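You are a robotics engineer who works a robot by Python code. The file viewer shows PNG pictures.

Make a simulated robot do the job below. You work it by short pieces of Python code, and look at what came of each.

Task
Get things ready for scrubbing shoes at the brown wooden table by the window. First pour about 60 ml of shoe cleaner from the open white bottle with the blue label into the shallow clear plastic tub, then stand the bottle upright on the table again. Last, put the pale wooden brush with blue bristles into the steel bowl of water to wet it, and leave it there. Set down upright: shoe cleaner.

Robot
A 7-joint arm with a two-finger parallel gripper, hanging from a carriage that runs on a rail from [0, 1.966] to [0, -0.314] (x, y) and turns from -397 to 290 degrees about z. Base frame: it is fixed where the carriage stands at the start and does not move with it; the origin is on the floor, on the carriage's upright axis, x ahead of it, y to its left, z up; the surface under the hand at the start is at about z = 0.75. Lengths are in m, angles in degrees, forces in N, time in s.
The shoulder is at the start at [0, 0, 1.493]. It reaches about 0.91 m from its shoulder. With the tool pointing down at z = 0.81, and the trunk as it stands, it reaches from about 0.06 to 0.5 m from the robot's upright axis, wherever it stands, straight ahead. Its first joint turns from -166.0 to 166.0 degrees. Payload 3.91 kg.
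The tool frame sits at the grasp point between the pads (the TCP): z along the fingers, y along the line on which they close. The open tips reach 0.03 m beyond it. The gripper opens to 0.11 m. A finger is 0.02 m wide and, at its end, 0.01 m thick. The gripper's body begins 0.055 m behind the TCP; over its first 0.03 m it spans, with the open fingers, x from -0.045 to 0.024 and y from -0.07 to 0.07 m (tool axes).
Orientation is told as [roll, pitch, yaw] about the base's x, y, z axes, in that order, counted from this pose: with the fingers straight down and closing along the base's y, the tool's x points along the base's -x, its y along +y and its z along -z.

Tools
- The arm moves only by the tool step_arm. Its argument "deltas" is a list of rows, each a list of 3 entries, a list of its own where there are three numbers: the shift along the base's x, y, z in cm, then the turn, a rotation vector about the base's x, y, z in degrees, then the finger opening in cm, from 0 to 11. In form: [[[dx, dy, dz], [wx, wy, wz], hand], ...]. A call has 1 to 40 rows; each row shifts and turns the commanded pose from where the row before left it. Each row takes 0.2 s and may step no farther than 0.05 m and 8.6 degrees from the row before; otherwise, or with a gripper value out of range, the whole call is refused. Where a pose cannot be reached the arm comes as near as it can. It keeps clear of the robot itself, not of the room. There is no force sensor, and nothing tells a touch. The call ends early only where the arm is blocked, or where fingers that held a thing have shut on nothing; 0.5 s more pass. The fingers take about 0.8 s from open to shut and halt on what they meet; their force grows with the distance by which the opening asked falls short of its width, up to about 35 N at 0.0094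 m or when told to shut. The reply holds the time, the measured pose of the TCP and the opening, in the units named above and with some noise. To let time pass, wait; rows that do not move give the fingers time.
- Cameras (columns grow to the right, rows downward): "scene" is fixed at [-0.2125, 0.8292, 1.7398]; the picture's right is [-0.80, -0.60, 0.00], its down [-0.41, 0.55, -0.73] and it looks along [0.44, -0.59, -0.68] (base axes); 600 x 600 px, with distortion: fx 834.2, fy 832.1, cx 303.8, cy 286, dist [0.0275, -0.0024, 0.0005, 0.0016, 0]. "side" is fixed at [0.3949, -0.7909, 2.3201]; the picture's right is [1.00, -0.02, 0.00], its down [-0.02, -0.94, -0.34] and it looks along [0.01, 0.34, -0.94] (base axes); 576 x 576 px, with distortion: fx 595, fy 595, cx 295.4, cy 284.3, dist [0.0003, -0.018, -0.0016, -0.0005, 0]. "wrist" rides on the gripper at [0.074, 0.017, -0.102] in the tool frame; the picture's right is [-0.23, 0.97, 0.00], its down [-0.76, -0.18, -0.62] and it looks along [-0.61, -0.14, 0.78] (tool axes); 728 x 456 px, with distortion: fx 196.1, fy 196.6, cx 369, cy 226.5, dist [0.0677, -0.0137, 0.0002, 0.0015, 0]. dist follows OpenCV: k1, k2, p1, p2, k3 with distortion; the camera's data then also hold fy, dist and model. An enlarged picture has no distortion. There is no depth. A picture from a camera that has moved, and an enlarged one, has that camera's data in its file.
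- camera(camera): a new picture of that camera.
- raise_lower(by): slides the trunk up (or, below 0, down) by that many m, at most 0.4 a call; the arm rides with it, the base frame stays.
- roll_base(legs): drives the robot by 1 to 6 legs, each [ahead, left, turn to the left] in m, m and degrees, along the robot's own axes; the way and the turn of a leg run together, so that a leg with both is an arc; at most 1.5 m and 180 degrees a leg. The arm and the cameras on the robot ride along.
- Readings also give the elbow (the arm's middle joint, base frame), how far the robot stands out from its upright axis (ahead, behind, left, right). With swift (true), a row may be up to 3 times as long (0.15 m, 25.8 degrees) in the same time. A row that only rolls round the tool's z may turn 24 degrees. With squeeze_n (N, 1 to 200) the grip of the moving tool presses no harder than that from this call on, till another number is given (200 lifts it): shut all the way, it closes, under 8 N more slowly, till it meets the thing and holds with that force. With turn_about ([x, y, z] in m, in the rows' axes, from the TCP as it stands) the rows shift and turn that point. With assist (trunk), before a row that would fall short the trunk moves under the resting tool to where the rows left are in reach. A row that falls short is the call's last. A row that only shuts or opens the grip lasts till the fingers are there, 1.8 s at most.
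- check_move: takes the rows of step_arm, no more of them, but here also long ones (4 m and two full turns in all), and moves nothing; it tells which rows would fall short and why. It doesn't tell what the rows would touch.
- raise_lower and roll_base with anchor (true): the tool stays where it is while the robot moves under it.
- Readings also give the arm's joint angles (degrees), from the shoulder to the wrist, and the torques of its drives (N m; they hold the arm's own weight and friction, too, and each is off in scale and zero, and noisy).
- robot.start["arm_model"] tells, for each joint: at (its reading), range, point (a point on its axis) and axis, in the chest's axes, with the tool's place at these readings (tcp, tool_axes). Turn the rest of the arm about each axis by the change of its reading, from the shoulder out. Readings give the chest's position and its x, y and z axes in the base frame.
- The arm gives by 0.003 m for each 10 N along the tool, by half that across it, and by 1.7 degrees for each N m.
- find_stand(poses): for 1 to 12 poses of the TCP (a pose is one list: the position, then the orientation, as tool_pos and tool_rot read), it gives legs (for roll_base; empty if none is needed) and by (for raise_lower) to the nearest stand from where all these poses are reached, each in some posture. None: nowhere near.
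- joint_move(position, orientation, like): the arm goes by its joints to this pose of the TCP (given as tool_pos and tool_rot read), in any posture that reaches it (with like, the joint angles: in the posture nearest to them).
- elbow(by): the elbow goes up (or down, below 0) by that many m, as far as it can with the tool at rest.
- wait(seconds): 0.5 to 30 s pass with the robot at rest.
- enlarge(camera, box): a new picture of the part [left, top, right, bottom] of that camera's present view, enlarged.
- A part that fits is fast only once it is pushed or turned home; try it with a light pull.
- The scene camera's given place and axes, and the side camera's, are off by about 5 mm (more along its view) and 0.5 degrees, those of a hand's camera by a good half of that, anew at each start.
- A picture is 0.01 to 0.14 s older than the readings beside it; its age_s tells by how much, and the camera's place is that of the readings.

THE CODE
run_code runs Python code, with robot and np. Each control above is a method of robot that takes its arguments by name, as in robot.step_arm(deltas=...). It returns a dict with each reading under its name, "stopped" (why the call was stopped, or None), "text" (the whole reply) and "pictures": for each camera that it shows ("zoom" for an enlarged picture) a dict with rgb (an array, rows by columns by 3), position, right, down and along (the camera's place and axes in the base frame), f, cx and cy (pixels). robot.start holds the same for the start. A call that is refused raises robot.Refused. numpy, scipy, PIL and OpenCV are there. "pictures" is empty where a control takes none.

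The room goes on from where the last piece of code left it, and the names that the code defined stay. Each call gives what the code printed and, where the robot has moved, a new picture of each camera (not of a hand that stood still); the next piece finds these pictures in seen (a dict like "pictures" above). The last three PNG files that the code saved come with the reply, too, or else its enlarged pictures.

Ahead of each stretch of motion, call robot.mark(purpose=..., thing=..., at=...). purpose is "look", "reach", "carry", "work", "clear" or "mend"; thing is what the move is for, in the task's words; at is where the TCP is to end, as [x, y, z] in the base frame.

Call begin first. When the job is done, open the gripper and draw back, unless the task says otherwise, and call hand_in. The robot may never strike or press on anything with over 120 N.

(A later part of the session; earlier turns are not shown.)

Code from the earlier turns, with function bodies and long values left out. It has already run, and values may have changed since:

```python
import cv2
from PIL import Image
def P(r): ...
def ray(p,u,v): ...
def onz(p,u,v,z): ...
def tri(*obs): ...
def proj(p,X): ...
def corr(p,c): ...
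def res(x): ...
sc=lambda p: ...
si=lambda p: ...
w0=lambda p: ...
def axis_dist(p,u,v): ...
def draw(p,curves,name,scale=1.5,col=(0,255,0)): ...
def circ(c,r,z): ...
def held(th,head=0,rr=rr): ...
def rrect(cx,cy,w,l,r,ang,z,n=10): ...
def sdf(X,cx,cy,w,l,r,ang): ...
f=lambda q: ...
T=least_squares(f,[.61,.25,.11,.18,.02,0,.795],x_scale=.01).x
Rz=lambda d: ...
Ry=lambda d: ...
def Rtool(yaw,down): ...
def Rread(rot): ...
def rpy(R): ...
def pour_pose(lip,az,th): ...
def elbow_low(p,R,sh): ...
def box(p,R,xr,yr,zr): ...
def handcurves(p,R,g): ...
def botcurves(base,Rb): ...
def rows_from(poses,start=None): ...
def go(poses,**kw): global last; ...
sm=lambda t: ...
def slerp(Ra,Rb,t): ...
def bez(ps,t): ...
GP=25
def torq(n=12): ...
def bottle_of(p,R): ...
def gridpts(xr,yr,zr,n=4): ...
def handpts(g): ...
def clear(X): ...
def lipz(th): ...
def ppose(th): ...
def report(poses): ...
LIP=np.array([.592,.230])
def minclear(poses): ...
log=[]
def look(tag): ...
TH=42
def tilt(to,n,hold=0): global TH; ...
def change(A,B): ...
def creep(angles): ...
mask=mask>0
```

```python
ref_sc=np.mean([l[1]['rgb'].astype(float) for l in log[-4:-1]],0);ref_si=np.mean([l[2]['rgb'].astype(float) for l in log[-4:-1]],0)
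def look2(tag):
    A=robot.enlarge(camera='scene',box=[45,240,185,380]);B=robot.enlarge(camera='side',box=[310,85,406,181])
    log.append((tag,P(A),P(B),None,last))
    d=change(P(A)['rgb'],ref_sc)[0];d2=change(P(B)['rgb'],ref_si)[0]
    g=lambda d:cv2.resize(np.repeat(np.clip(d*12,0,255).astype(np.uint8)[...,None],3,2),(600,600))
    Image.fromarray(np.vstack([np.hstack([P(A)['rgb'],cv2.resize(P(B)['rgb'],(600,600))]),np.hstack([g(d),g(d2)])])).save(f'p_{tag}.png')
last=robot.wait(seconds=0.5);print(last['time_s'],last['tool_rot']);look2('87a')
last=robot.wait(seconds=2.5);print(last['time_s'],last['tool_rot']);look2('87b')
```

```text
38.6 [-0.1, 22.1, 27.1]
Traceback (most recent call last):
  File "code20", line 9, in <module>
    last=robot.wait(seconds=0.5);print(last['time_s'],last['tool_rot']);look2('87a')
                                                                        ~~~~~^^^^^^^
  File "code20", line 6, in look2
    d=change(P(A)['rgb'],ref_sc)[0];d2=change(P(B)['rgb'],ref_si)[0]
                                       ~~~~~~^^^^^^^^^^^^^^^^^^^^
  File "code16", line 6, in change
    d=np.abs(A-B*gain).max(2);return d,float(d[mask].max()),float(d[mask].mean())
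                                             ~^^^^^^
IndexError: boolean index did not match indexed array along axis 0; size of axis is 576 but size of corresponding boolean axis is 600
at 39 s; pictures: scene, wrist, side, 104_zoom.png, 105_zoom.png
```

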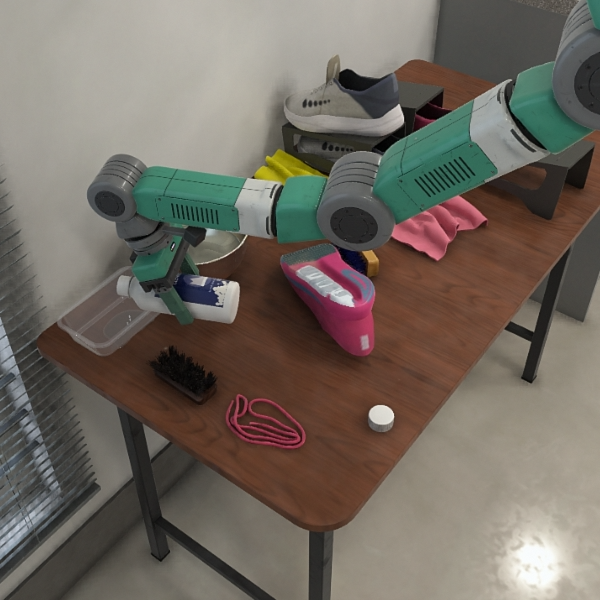

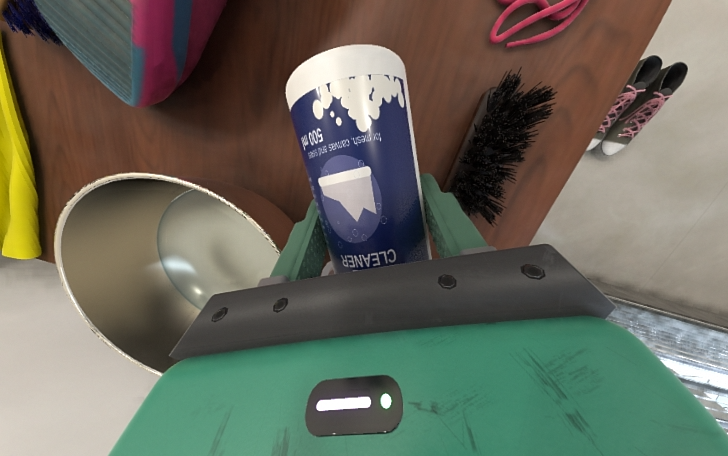

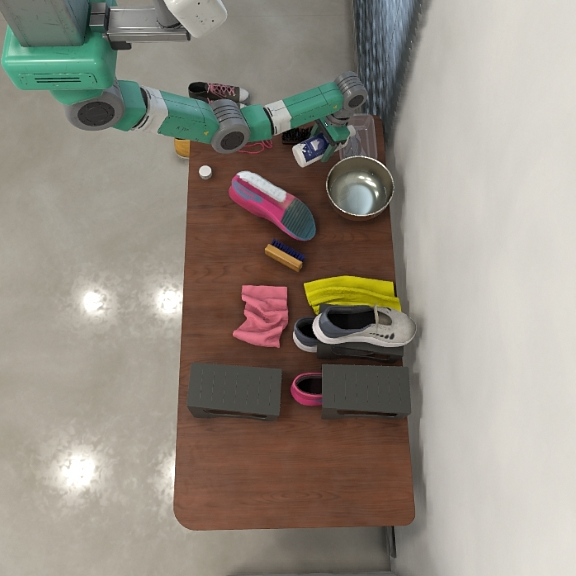

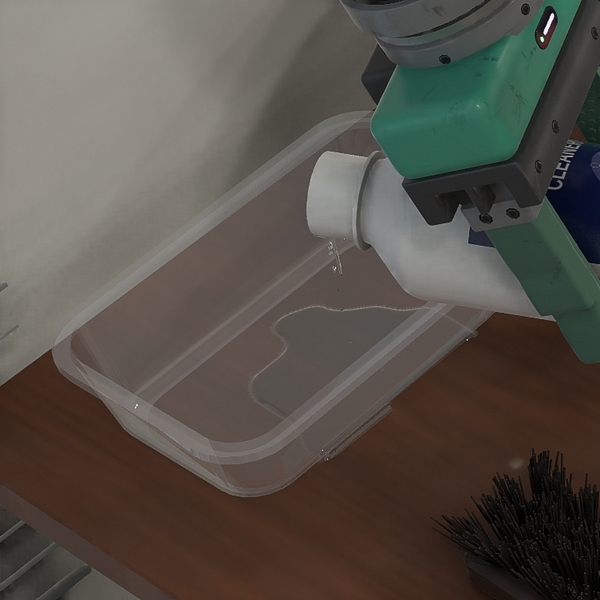

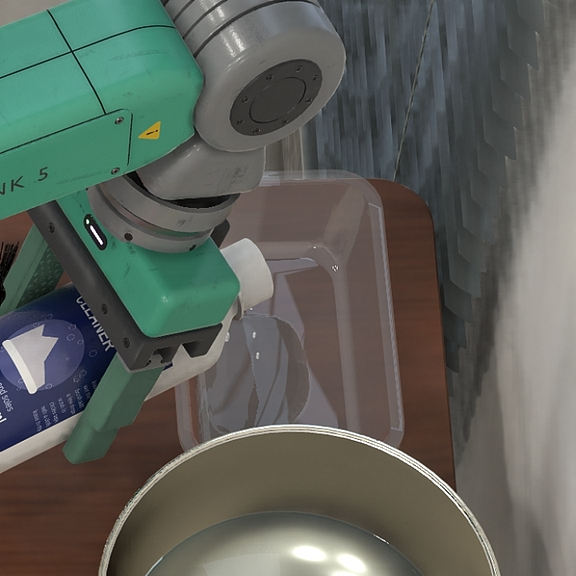

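```python
def diffim(A,B):
    A=cv2.GaussianBlur(A.astype(np.float32),(0,0),1.2);B=cv2.GaussianBlur(B.astype(np.float32),(0,0),1.2)
    gain=np.median((A+1)/(B+1),axis=(0,1));return np.abs(A-B*gain).max(2)
def look2(tag):
    A=robot.enlarge(camera='scene',box=[45,240,185,380]);B=robot.enlarge(camera='side',box=[310,85,406,181])
    log.append((tag,P(A),P(B),None,last))
    d=diffim(P(A)['rgb'],ref_sc);d2=diffim(P(B)['rgb'],ref_si)
    g=lambda d:cv2.resize(np.repeat(np.clip(d*12,0,255).astype(np.uint8)[...,None],3,2),(600,600))
    Image.fromarray(np.vstack([np.hstack([P(A)['rgb'],cv2.resize(P(B)['rgb'],(600,600))]),np.hstack([g(d),g(d2)])])).save(f'p_{tag}.png')
look2('87b')
q=robot.enlarge(camera='scene',box=[85,280,165,360])
im=P(q)['rgb'].astype(float);Image.fromarray(cv2.resize(np.clip((im-35)*2.4,0,255).astype(np.uint8),None,fx=2,fy=2,interpolation=cv2.INTER_CUBIC)).save('b.png')
```

```text
at 42 s; pictures: p_87b.png, b.png
```

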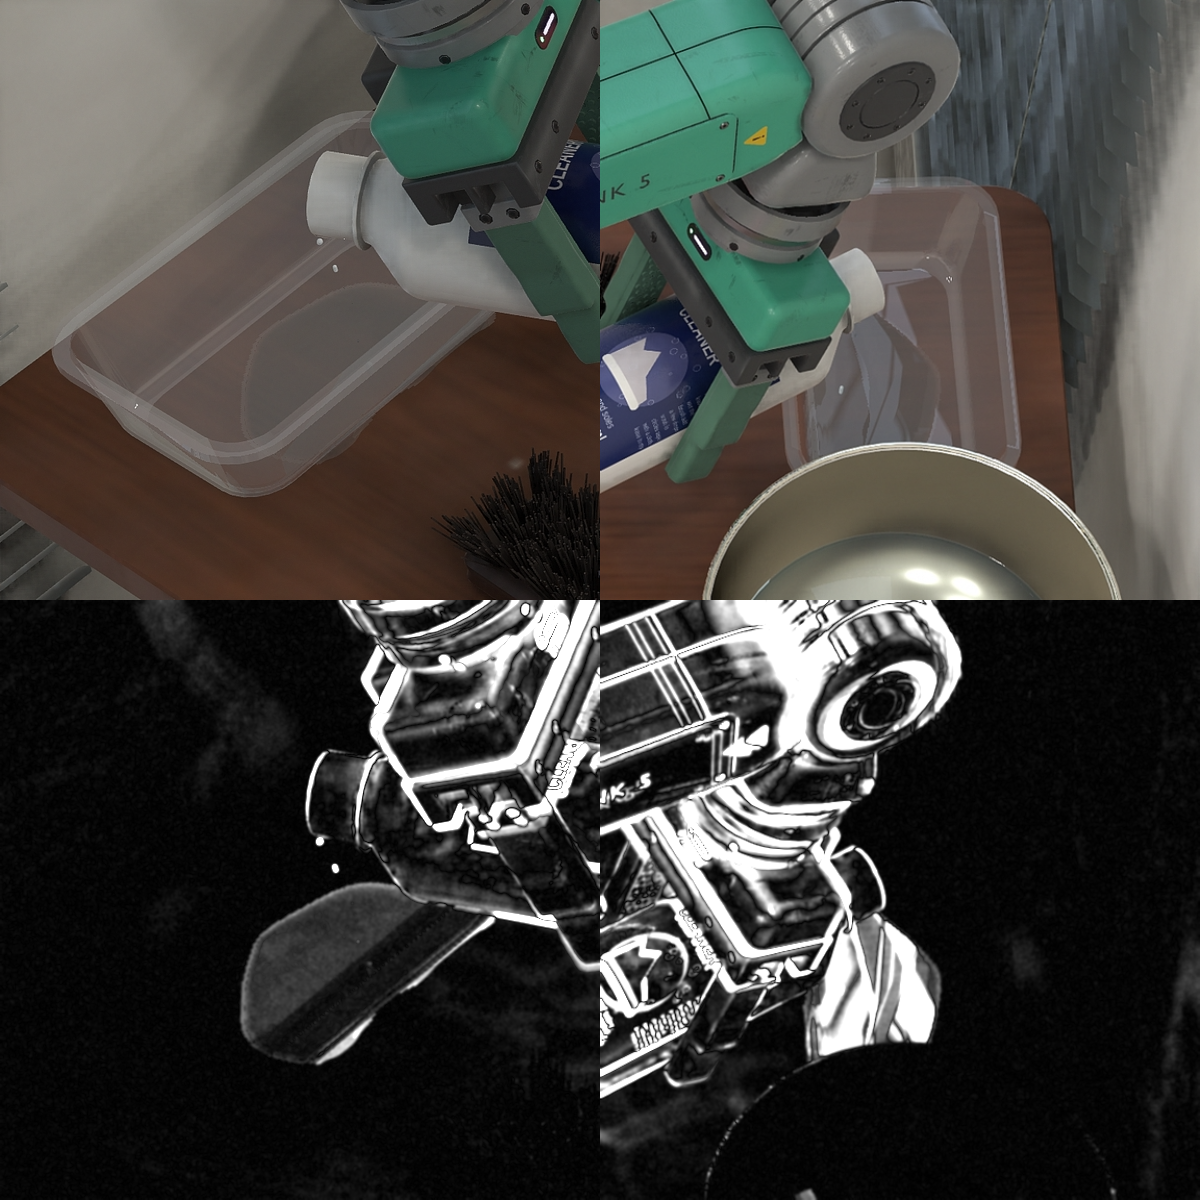

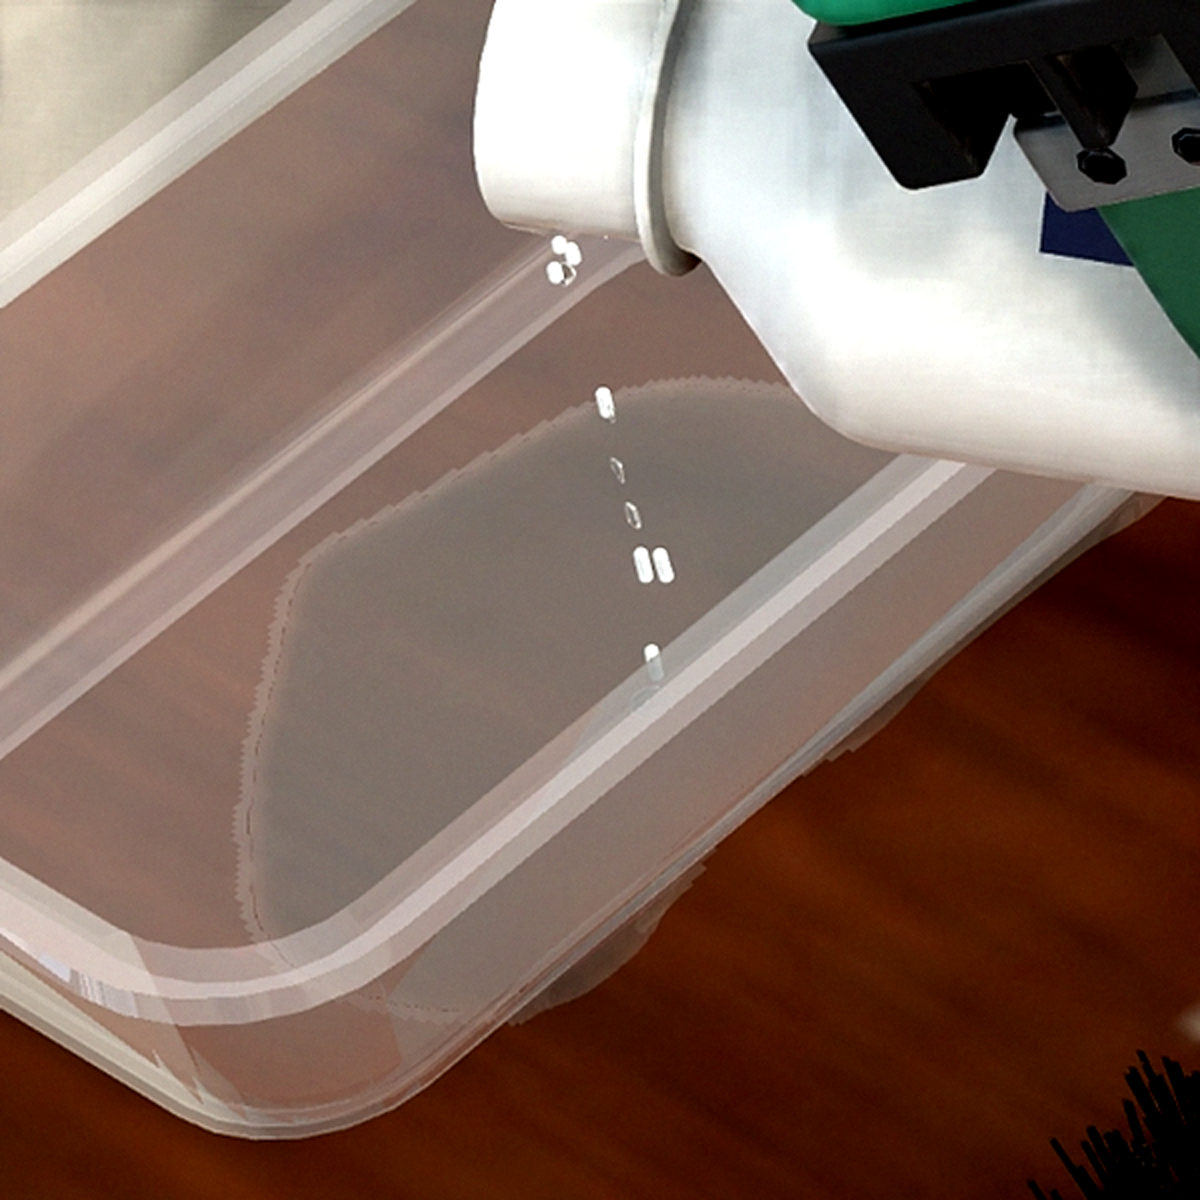

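```python
look2('87c')
def tilt2(to,n,lip=None):
    global TH,LIP
    L0=LIP.copy();L1=L0 if lip is None else np.array(lip);ps=[]
    for t in np.arange(1,n+1)/n:
        LIP=L0+(L1-L0)*sm(t);ps.append(ppose(TH+(to-TH)*sm(t)))
    go(ps);TH=to;print('measured tilt',last['tool_rot'][1]+90-GP)
tilt2(88.5,6,[.600,.233]);look2('88a')
last=robot.wait(seconds=4);print(last['time_s'],last['tool_rot']);look2('88b')
```

```text
{'stopped': None, 'time_s': 47.5, 'tool_pos': [0.5031, 0.184, 0.8479], 'tool_rot': [-0.2, 23.6, 27.1], 'finger_gap': 0.0648, 'joint angles': [-18.4, 44.4, -6.9, 42.3, 2.9, -110.0, -4.3], 'joint torques': [-0.1, 22.15, 0.56, 8.41, 0.12, -0.53, 0.18], 'elbow': [0.2608, 0.0909, 1.0956], 'chest position': [-0.0002, 0.0007, 1.3235]}
err [-0.0008 -0.      0.0001] [-0.2088  0.0057  0.1799]
measured tilt 88.6
52.1 [-0.2, 23.6, 27.1]
at 52 s; pictures: scene, wrist, side, p_87c.png, p_88a.png, p_88b.png
```

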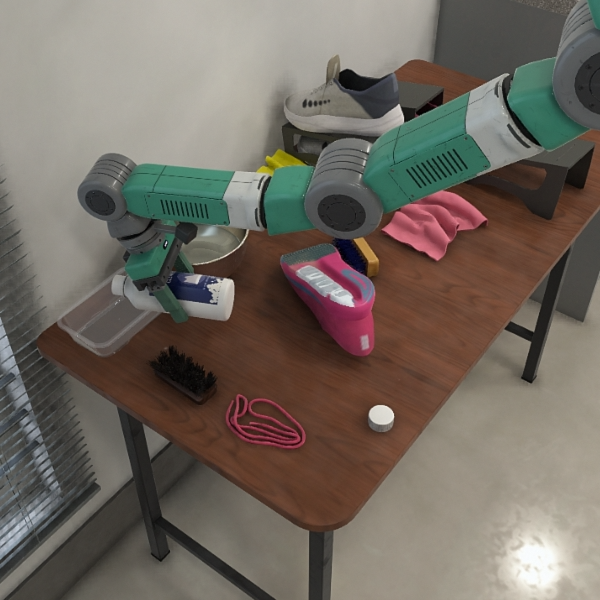

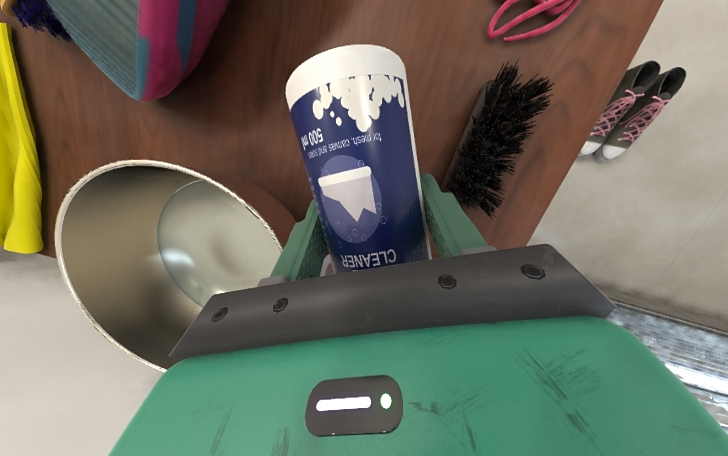

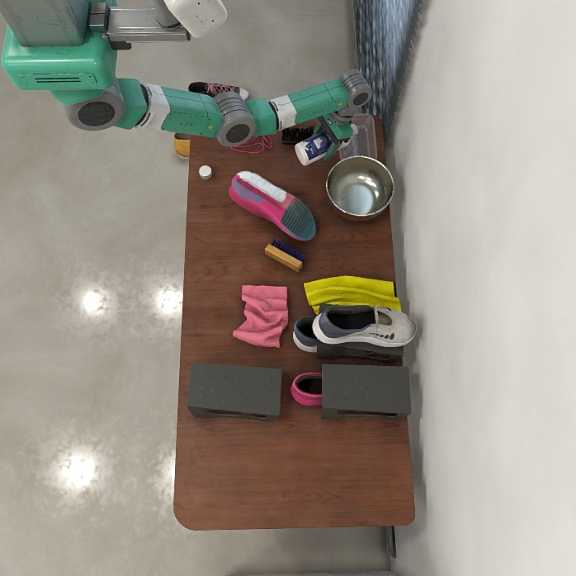

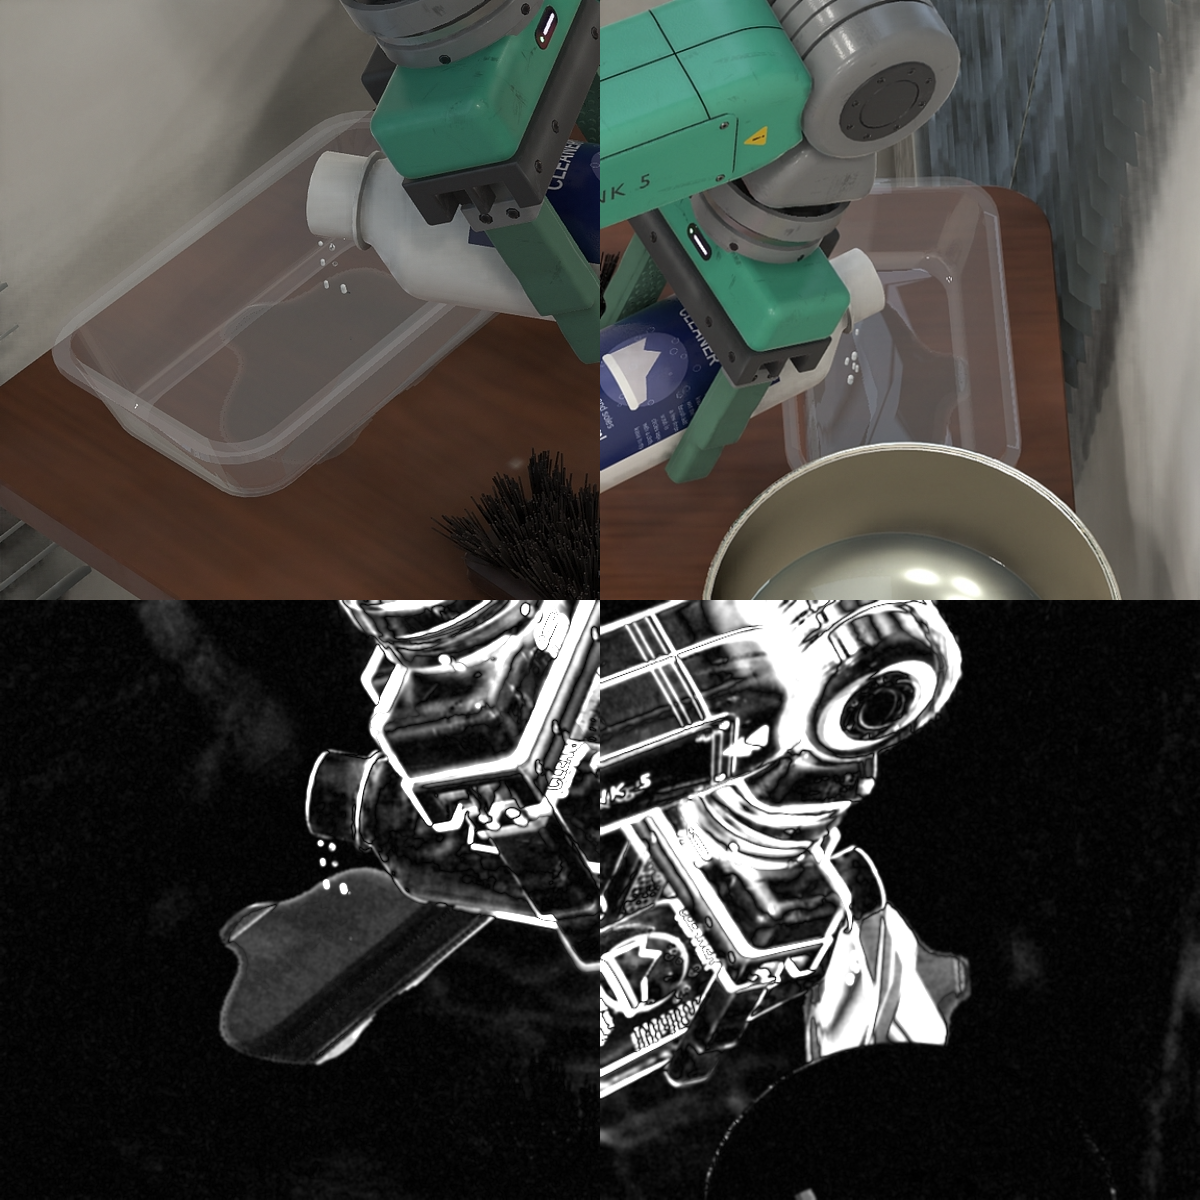

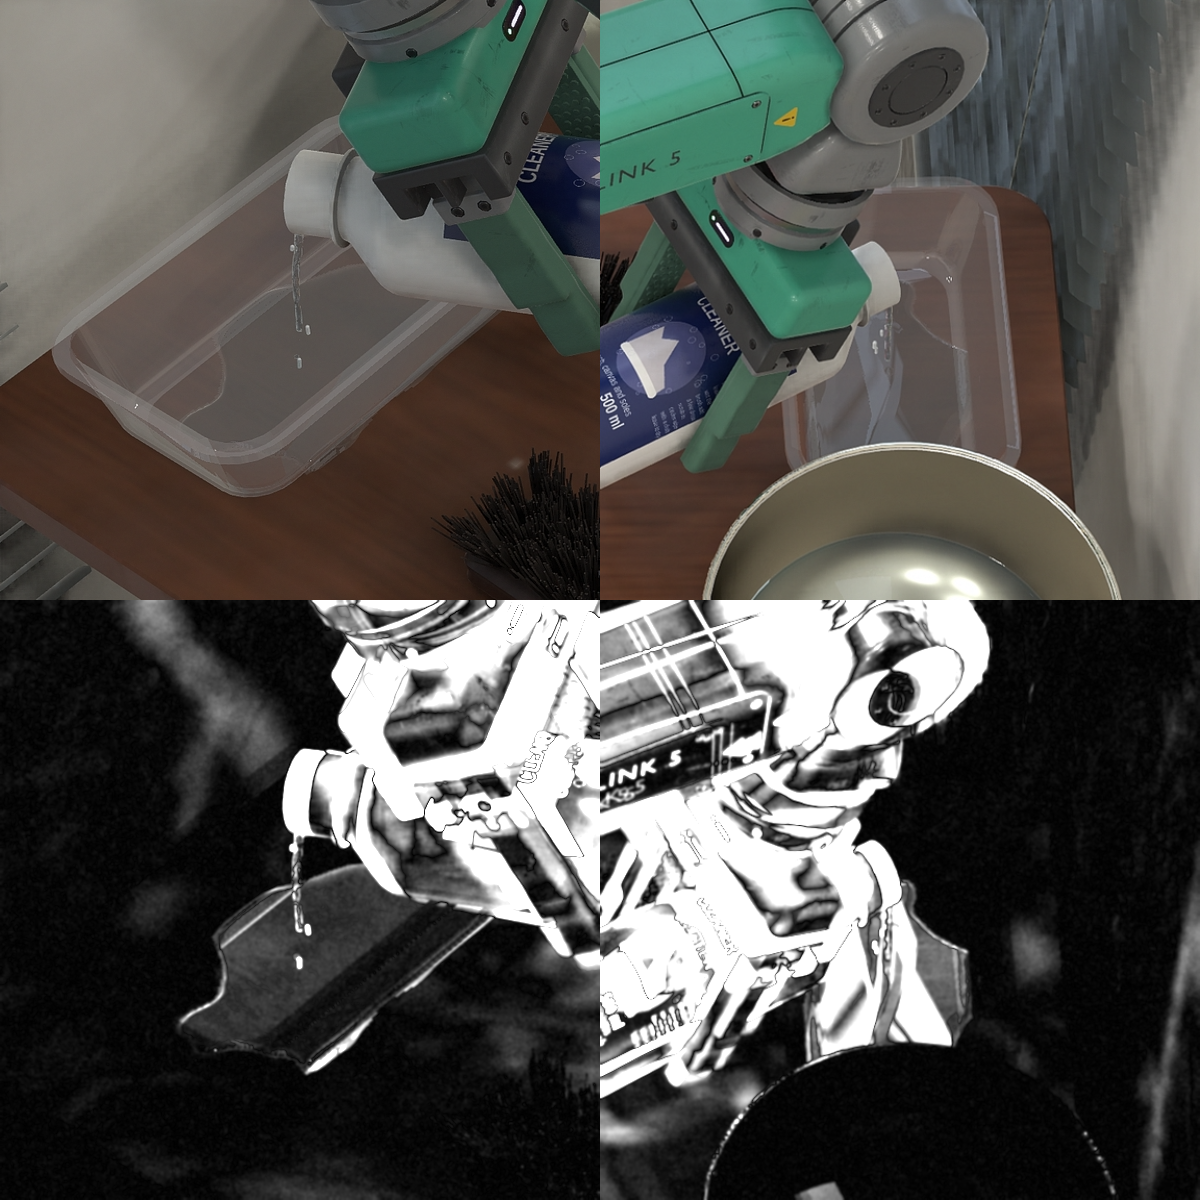

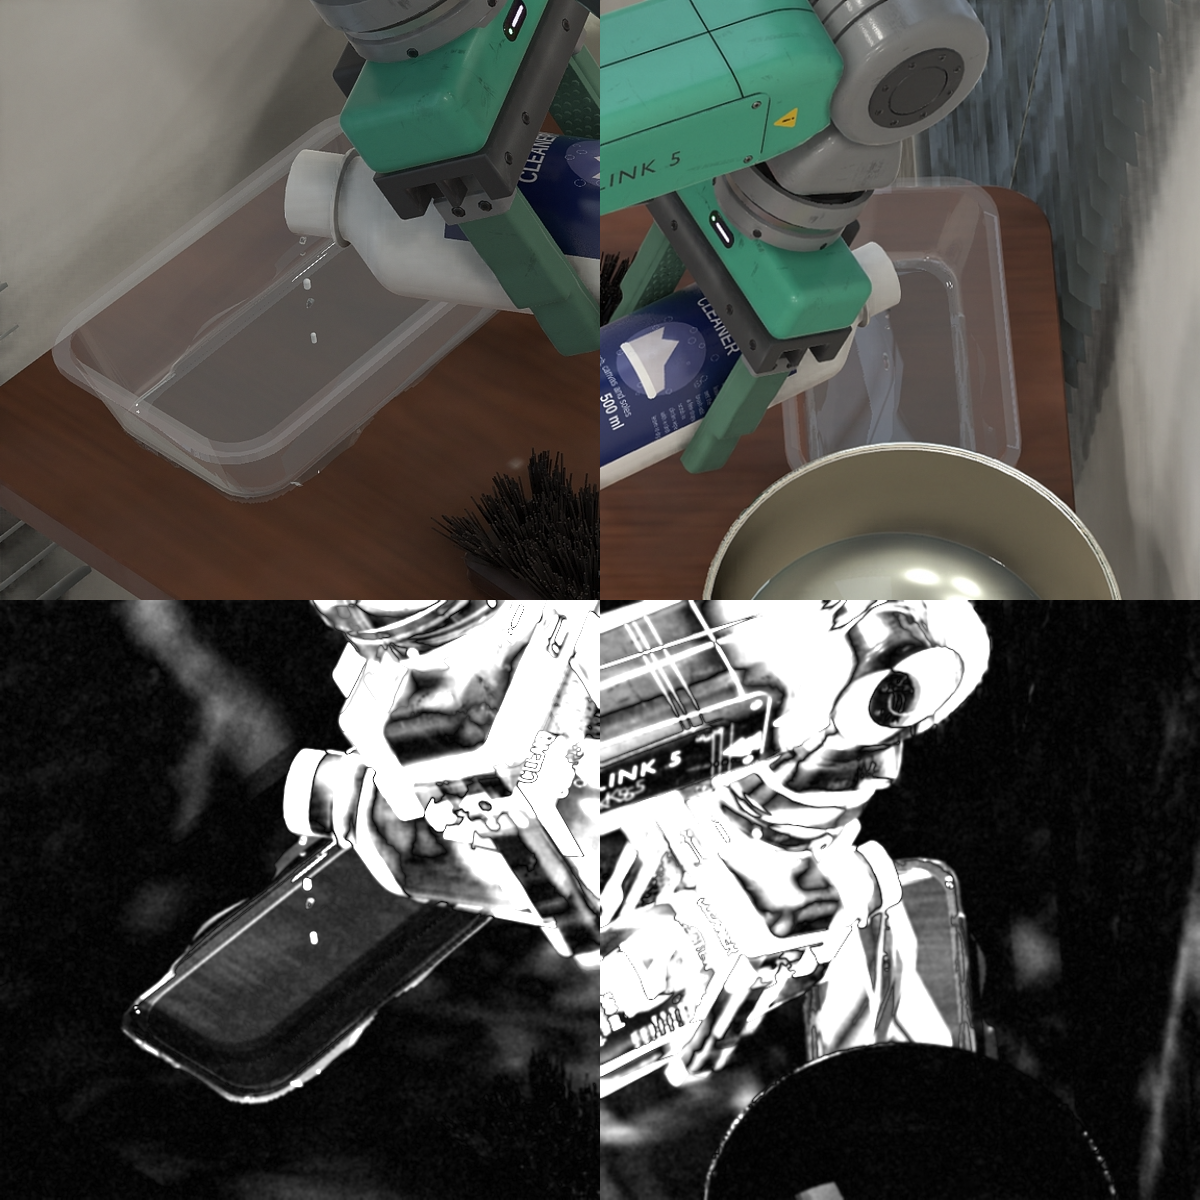

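```python
look2('88c')
from scipy import ndimage as ndi
def hp(im,s1=1.0,s2=5):
    g=np.log(im.astype(float)@[.5,.35,.15]+1);return ndi.gaussian_filter(g,s1)-ndi.gaussian_filter(g,s2)
def depth_scan(pic,cam,ref,poly,ds=np.arange(-3,12.1,0.25),img=None,zf=0.7505):
    m=np.zeros(ref.shape[:2],np.uint8);cv2.fillPoly(m,[np.array(poly)],1);vv,uu=np.nonzero(m)
    p=cam(pic);o,d=ray(p,uu.mean(),vv.mean());X=o+d*(zf-o[2])/d[2]
    si_=np.hypot(*d[:2]);ti=si_/-d[2];sr=si_/1.333;tr=sr/np.sqrt(1-sr*sr)
    e=np.r_[d[:2]/si_,0];sh=(proj(p,X-e*(ti-tr)*0.001)-proj(p,X))[0]
    A=hp(pic['rgb'] if img is None else img)[vv,uu];Bf=ndi.spline_filter(hp(ref));out=[]
    for dd in ds:
        B=ndi.map_coordinates(Bf,[vv+sh[1]*dd,uu+sh[0]*dd],order=3,prefilter=False);out.append(np.corrcoef(A,B)[0,1])
    out=np.array(out);i=int(np.clip(out.argmax(),1,len(ds)-2));a_,b_,c_=out[i-1:i+2]
    return round(float(ds[i]+0.25*0.5*(a_-c_)/(a_-2*b_+c_)),2),round(float(b_),2)
dry=[l for l in log if isinstance(l[0],(int,float)) and 71<=l[0]<=86]
ref_sc=np.mean([l[1]['rgb'].astype(float) for l in dry],0);ref_si=np.mean([l[2]['rgb'].astype(float) for l in dry],0)
polyA=[(185,405),(275,330),(285,385),(235,430)];polyB=[(262,365),(330,315),(375,315),(375,335),(280,405)];polyE=[(165,385),(270,298),(282,312),(177,399)]
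for l in log[-7:]:
    print(l[0],l[4]['time_s'],depth_scan(l[1],sc,ref_sc,polyA),depth_scan(l[1],sc,ref_sc,polyB),depth_scan(l[1],sc,ref_sc,polyE))
en=lambda im:cv2.resize(np.clip((im[200:520,80:480].astype(float)-45)*3,0,255).astype(np.uint8),None,fx=2.5,fy=2.5,interpolation=cv2.INTER_CUBIC)
Image.fromarray(np.vstack([en(ref_sc),en(log[-1][1]['rgb'])])).save('b.png')
```

```text
87 34.9 (0.14, 0.85) (0.69, 0.08) (0.01, 1.0)
87a 38.6 (0.35, 0.17) (1.9, 0.19) (-0.01, 0.99)
87b 38.6 (0.27, 0.24) (1.63, 0.52) (-0.0, 1.0)
87c 38.6 (0.46, 0.25) (2.25, 0.6) (0.56, 0.85)
88a 47.5 (1.87, 0.13) (1.97, 0.15) (0.87, 0.81)
88b 52.1 (2.75, 0.7) (2.61, 0.12) (2.85, 0.93)
88c 52.1 (3.5, 0.68) (-1.67, 0.07) (3.18, 0.93)
at 55 s; pictures: p_88c.png, b.png
```

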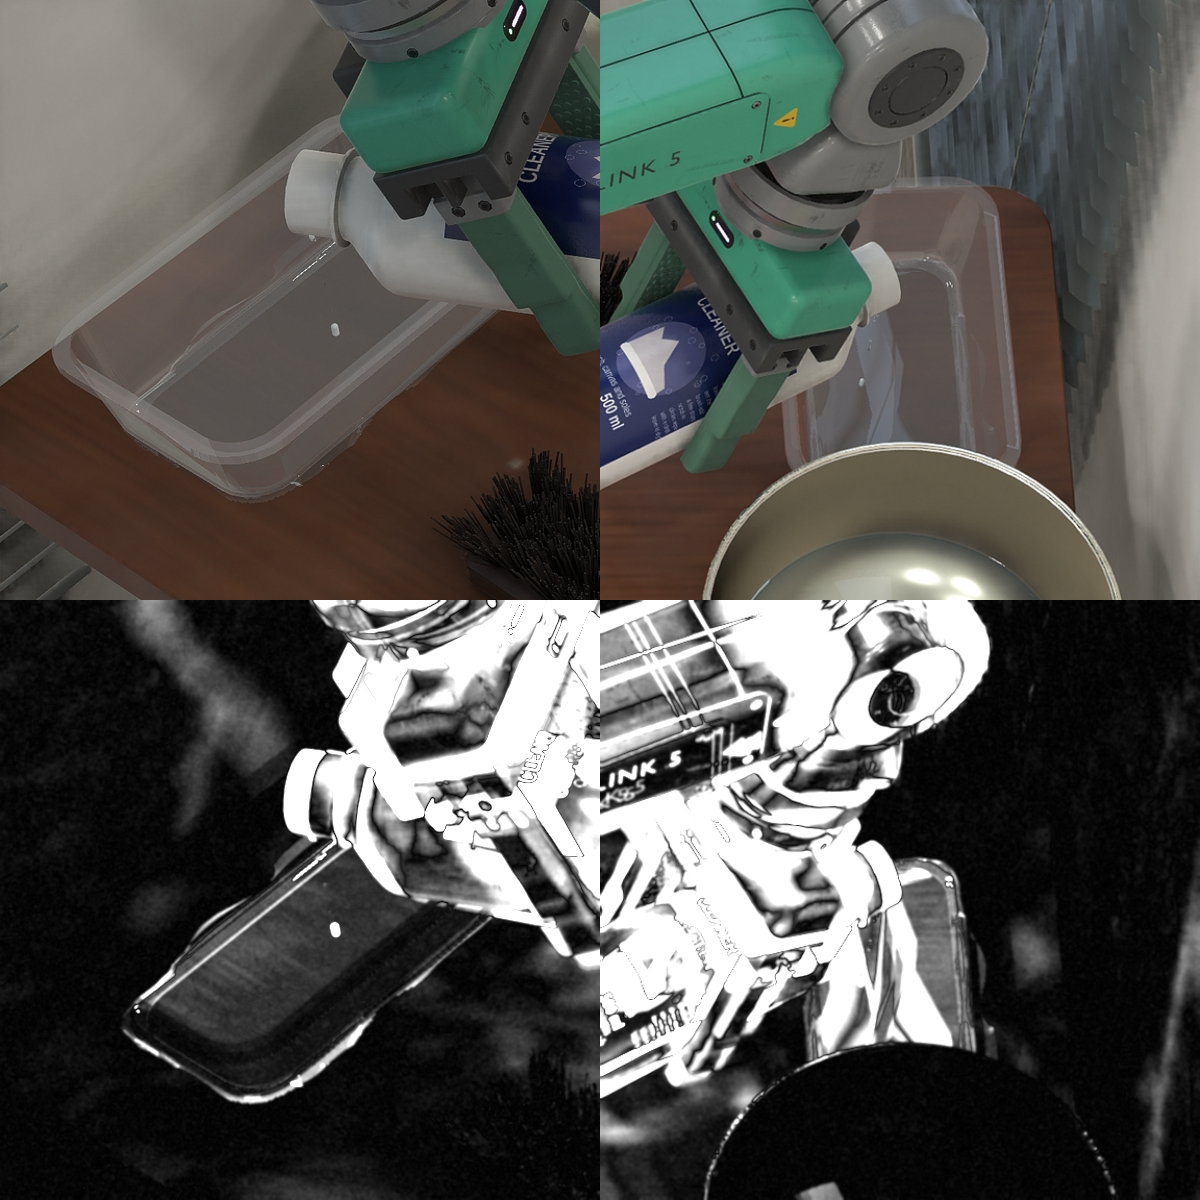

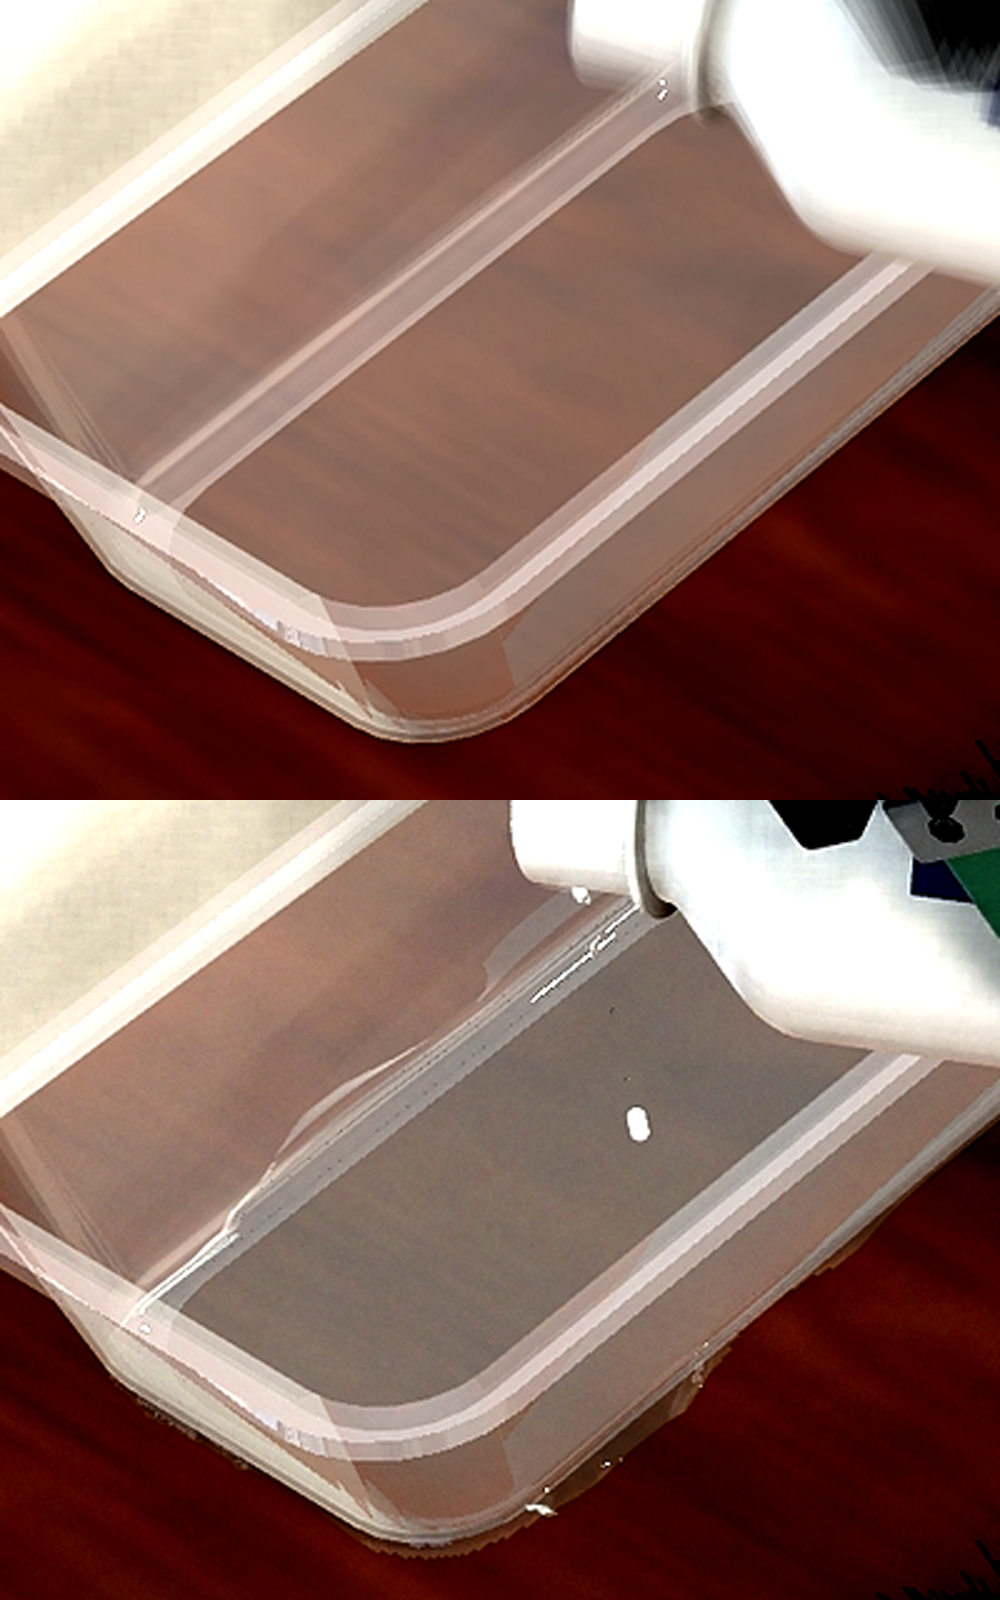

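```python
import time
pz=sc(log[-1][1]);ps_=si(log[-1][2])
loc=lambda X:(Rz(-np.degrees(T[5]))@(X-[T[0],T[1],0]))[:2]
for nm,(u,v) in dict(far1=(150,388),far2=(300,270),near1=(385,405),near2=(440,361),end1=(135,438),end2=(200,478),flatfar=(230,342),flatend=(430,255),wallend=(430,240)).items(): print(nm,loc(onz(pz,u,v,.7535)),loc(onz(pz,u,v,.751)))
for nm,(u,v) in dict(r=(352,340),end=(300,248),l=(199,400)).items(): print(nm,loc(onz(ps_,u,v,.7535)))
polyS=[(300,300),(330,300),(338,420),(310,420)]
def lev(tag):
    look2(tag);l=log[-1];r=(depth_scan(l[1],sc,ref_sc,polyA),depth_scan(l[1],sc,ref_sc,polyE),depth_scan(l[2],si,ref_si,[(303,295),(330,295),(335,385),(312,385)]));print(tag,r);return r
lev('88d')
tilt2(89.6,3)
last=robot.wait(seconds=3);print(last['time_s'],last['tool_rot']);lev('89a')
```

```text
far1 [0.04   0.0498] [0.0422 0.0484]
far2 [ 0.039 -0.03 ] [ 0.0411 -0.0317]
near1 [-0.0398  0.0048] [-0.0379  0.0033]
near2 [-0.0409 -0.0246] [-0.039  -0.0262]
end1 [0.0254 0.0716] [0.0275 0.0702]
end2 [-0.0094  0.072 ] [-0.0074  0.0706]
flatfar [0.0328 0.0145] [0.0349 0.013 ]
flatend [ 0.0027 -0.0659] [ 0.0048 -0.0676]
wallend [ 0.0087 -0.0723] [ 0.0107 -0.074 ]
r [0.0414 0.0135]
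end [0.0197 0.0705]
l [-0.0399 -0.0181]
88d ((3.58, 0.66), (3.43, 0.93), (1.79, 0.28))
{'stopped': None, 'time_s': 60.0, 'tool_pos': [0.5038, 0.1821, 0.8516], 'tool_rot': [0.1, 24.7, 27.2], 'finger_gap': 0.0648, 'joint angles': [-18.4, 45.7, -6.7, 40.0, 3.1, -110.1, -4.6], 'joint torques': [-0.34, 22.78, 0.35, 7.61, 0.16, -0.53, 0.12], 'elbow': [0.2651, 0.0938, 1.1032], 'chest position': [-0.0001, 0.0006, 1.3235]}
err [-0.0005 -0.0021  0.0022] [0.0354 0.1304 0.1583]
measured tilt 89.7
63.0 [0.1, 24.7, 27.2]
89a ((4.23, 0.7), (4.39, 0.93), (2.6, 0.26))
at 63 s; pictures: scene, wrist, side, p_88d.png, p_89a.png
```

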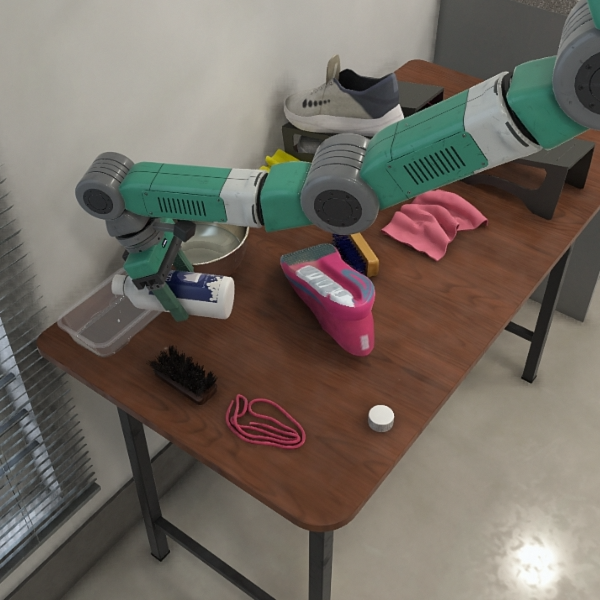

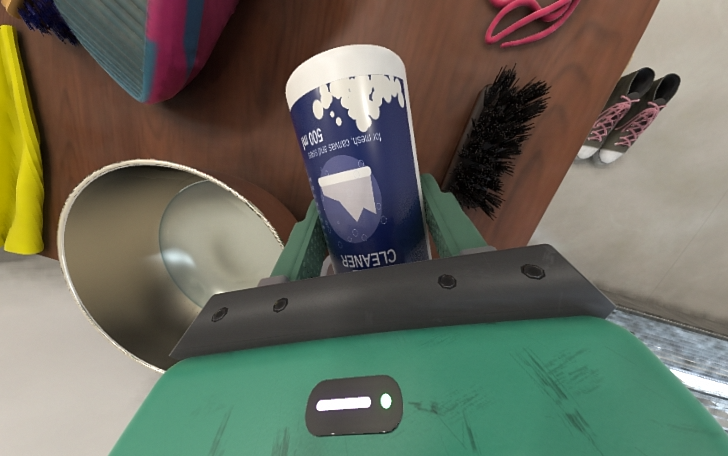

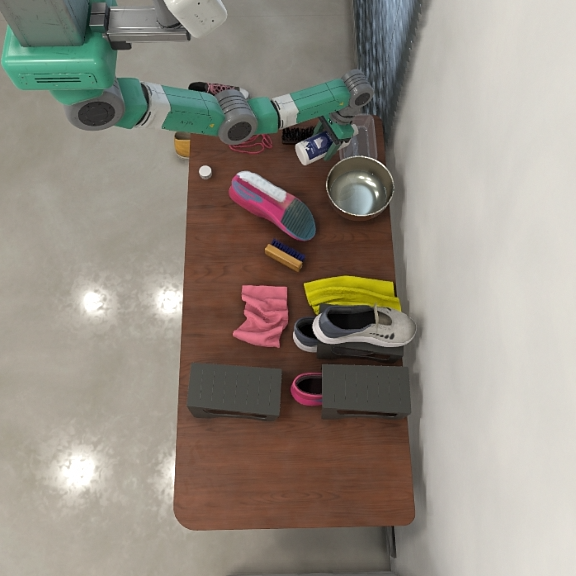

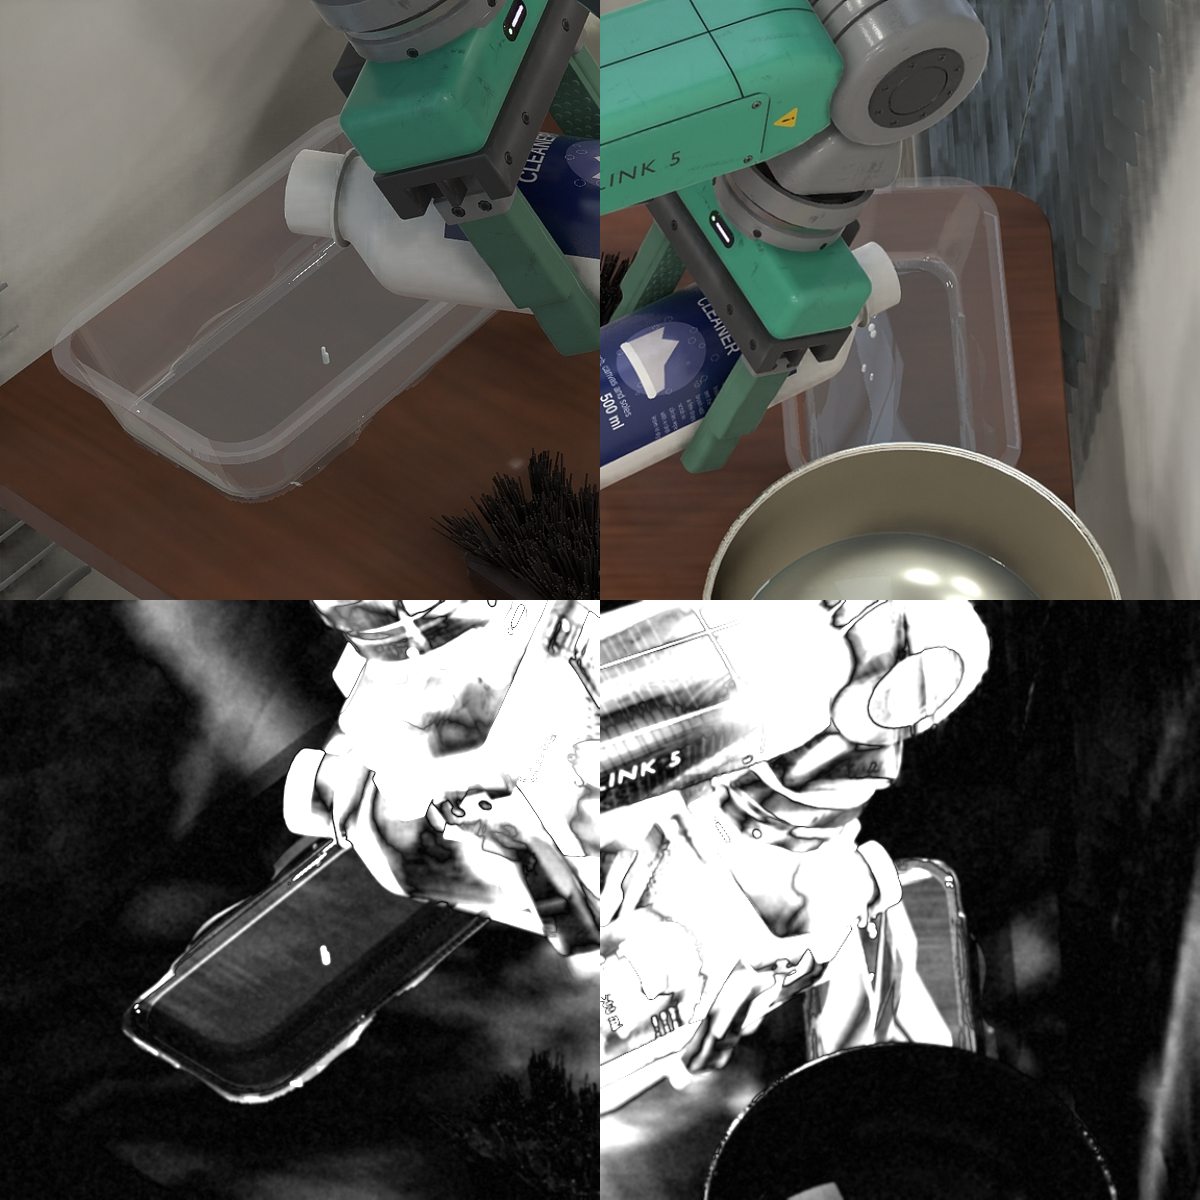

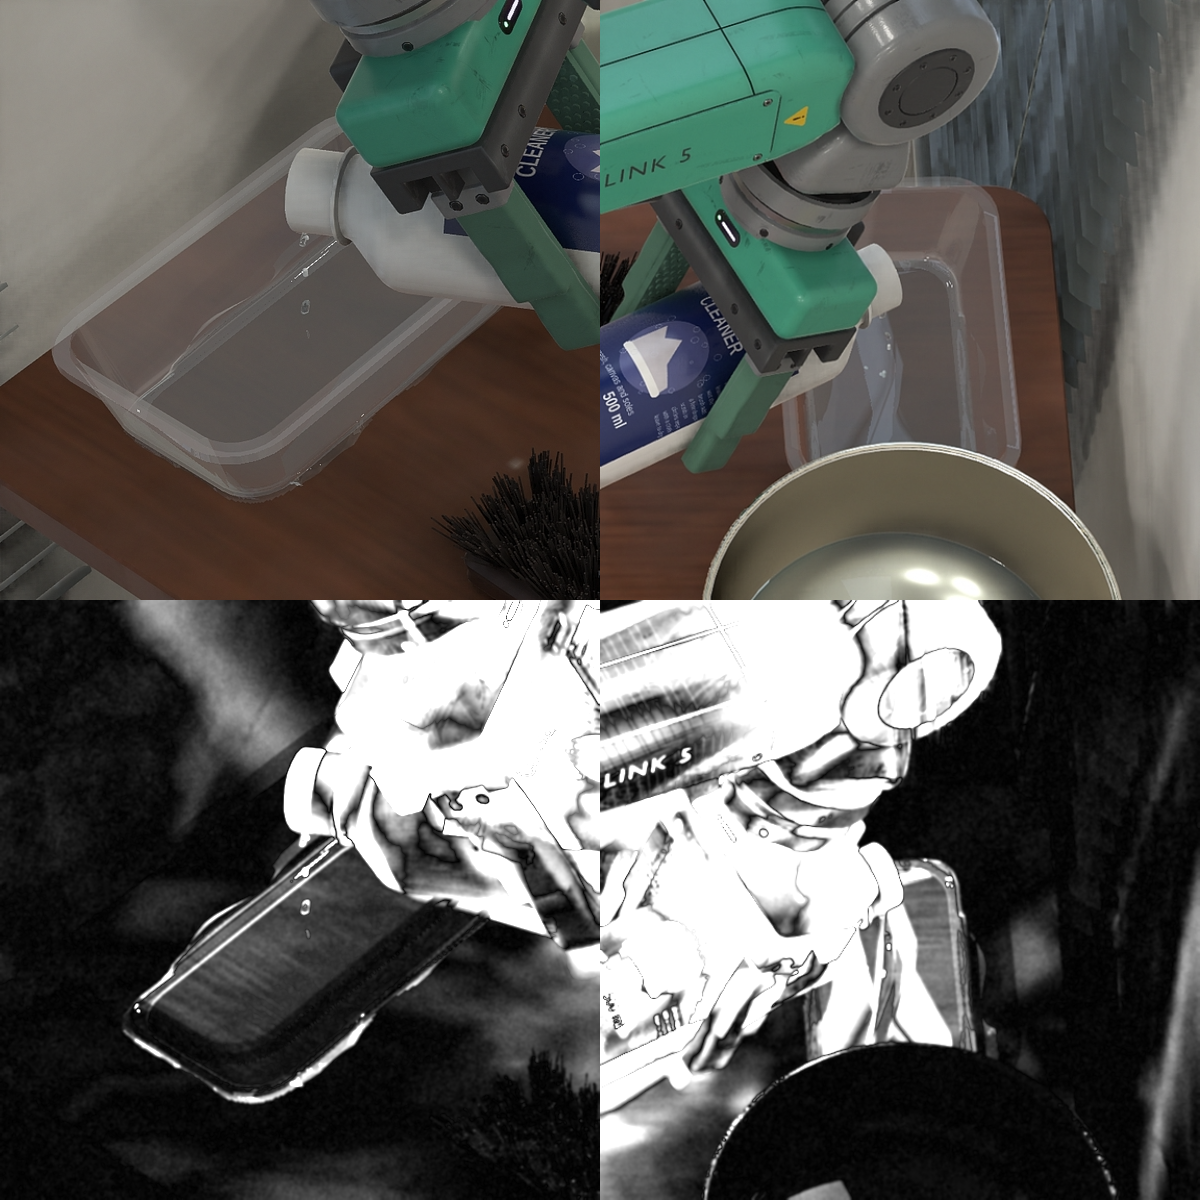

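```python
for i in range(8):
    r=lev(f'89b{i}')
    if r[1][1]>0.7 and r[1][0]>=5.35: break
    last=robot.wait(seconds=2.5 if r[1][0]<5.1 else 1.2);print(last['time_s'],last['tool_rot'])
tilt2(76,7)
ims=[robot.enlarge(camera='scene',box=[45,240,185,380]) for i in range(8)]
avg=np.mean([P(q)['rgb'].astype(float) for q in ims[2:]],0)
for pl in(polyA,polyB,polyE):print(depth_scan(P(ims[0]),sc,ref_sc,pl,img=avg))
Image.fromarray(en(avg)).save('b.png')
```

```text
89b0 ((5.05, 0.68), (4.79, 0.93), (3.55, 0.24))
69.4 [0.1, 24.7, 27.2]
89b1 ((5.33, 0.63), (5.08, 0.97), (4.61, 0.24))
72.0 [0.1, 24.7, 27.2]
89b2 ((5.08, 0.6), (5.07, 0.97), (4.04, 0.22))
74.5 [0.1, 24.7, 27.2]
89b3 ((5.4, 0.6), (5.05, 0.97), (3.89, 0.2))
77.0 [0.1, 24.7, 27.2]
89b4 ((4.93, 0.61), (5.08, 0.97), (2.6, 0.16))
79.5 [0.1, 24.7, 27.2]
89b5 ((4.81, 0.63), (5.1, 0.97), (3.8, 0.22))
80.7 [0.1, 24.7, 27.2]
89b6 ((4.75, 0.62), (5.09, 0.97), (4.31, 0.19))
83.2 [0.1, 24.7, 27.2]
89b7 ((5.04, 0.6), (5.06, 0.97), (4.86, 0.21))
85.7 [0.1, 24.7, 27.2]
{'stopped': None, 'time_s': 87.5, 'tool_pos': [0.5025, 0.1818, 0.8372], 'tool_rot': [-0.1, 11.0, 27.1], 'finger_gap': 0.0649, 'joint angles': [-16.7, 33.3, -6.7, 61.6, 2.7, -105.7, -4.7], 'joint torques': [0.31, 20.75, 0.68, 8.66, 0.28, -0.04, 0.11], 'elbow': [0.217, 0.0692, 1.0453], 'chest position': [-0.0003, 0.0006, 1.3235]}
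err [ 0.     -0.0015  0.002 ] [-0.0874 -0.0446  0.1191]
measured tilt 76.0
(5.1, 0.82)
(5.21, 0.31)
(5.08, 0.98)
at 88 s; pictures: scene, wrist, side, p_89b6.png, p_89b7.png, b.png
```

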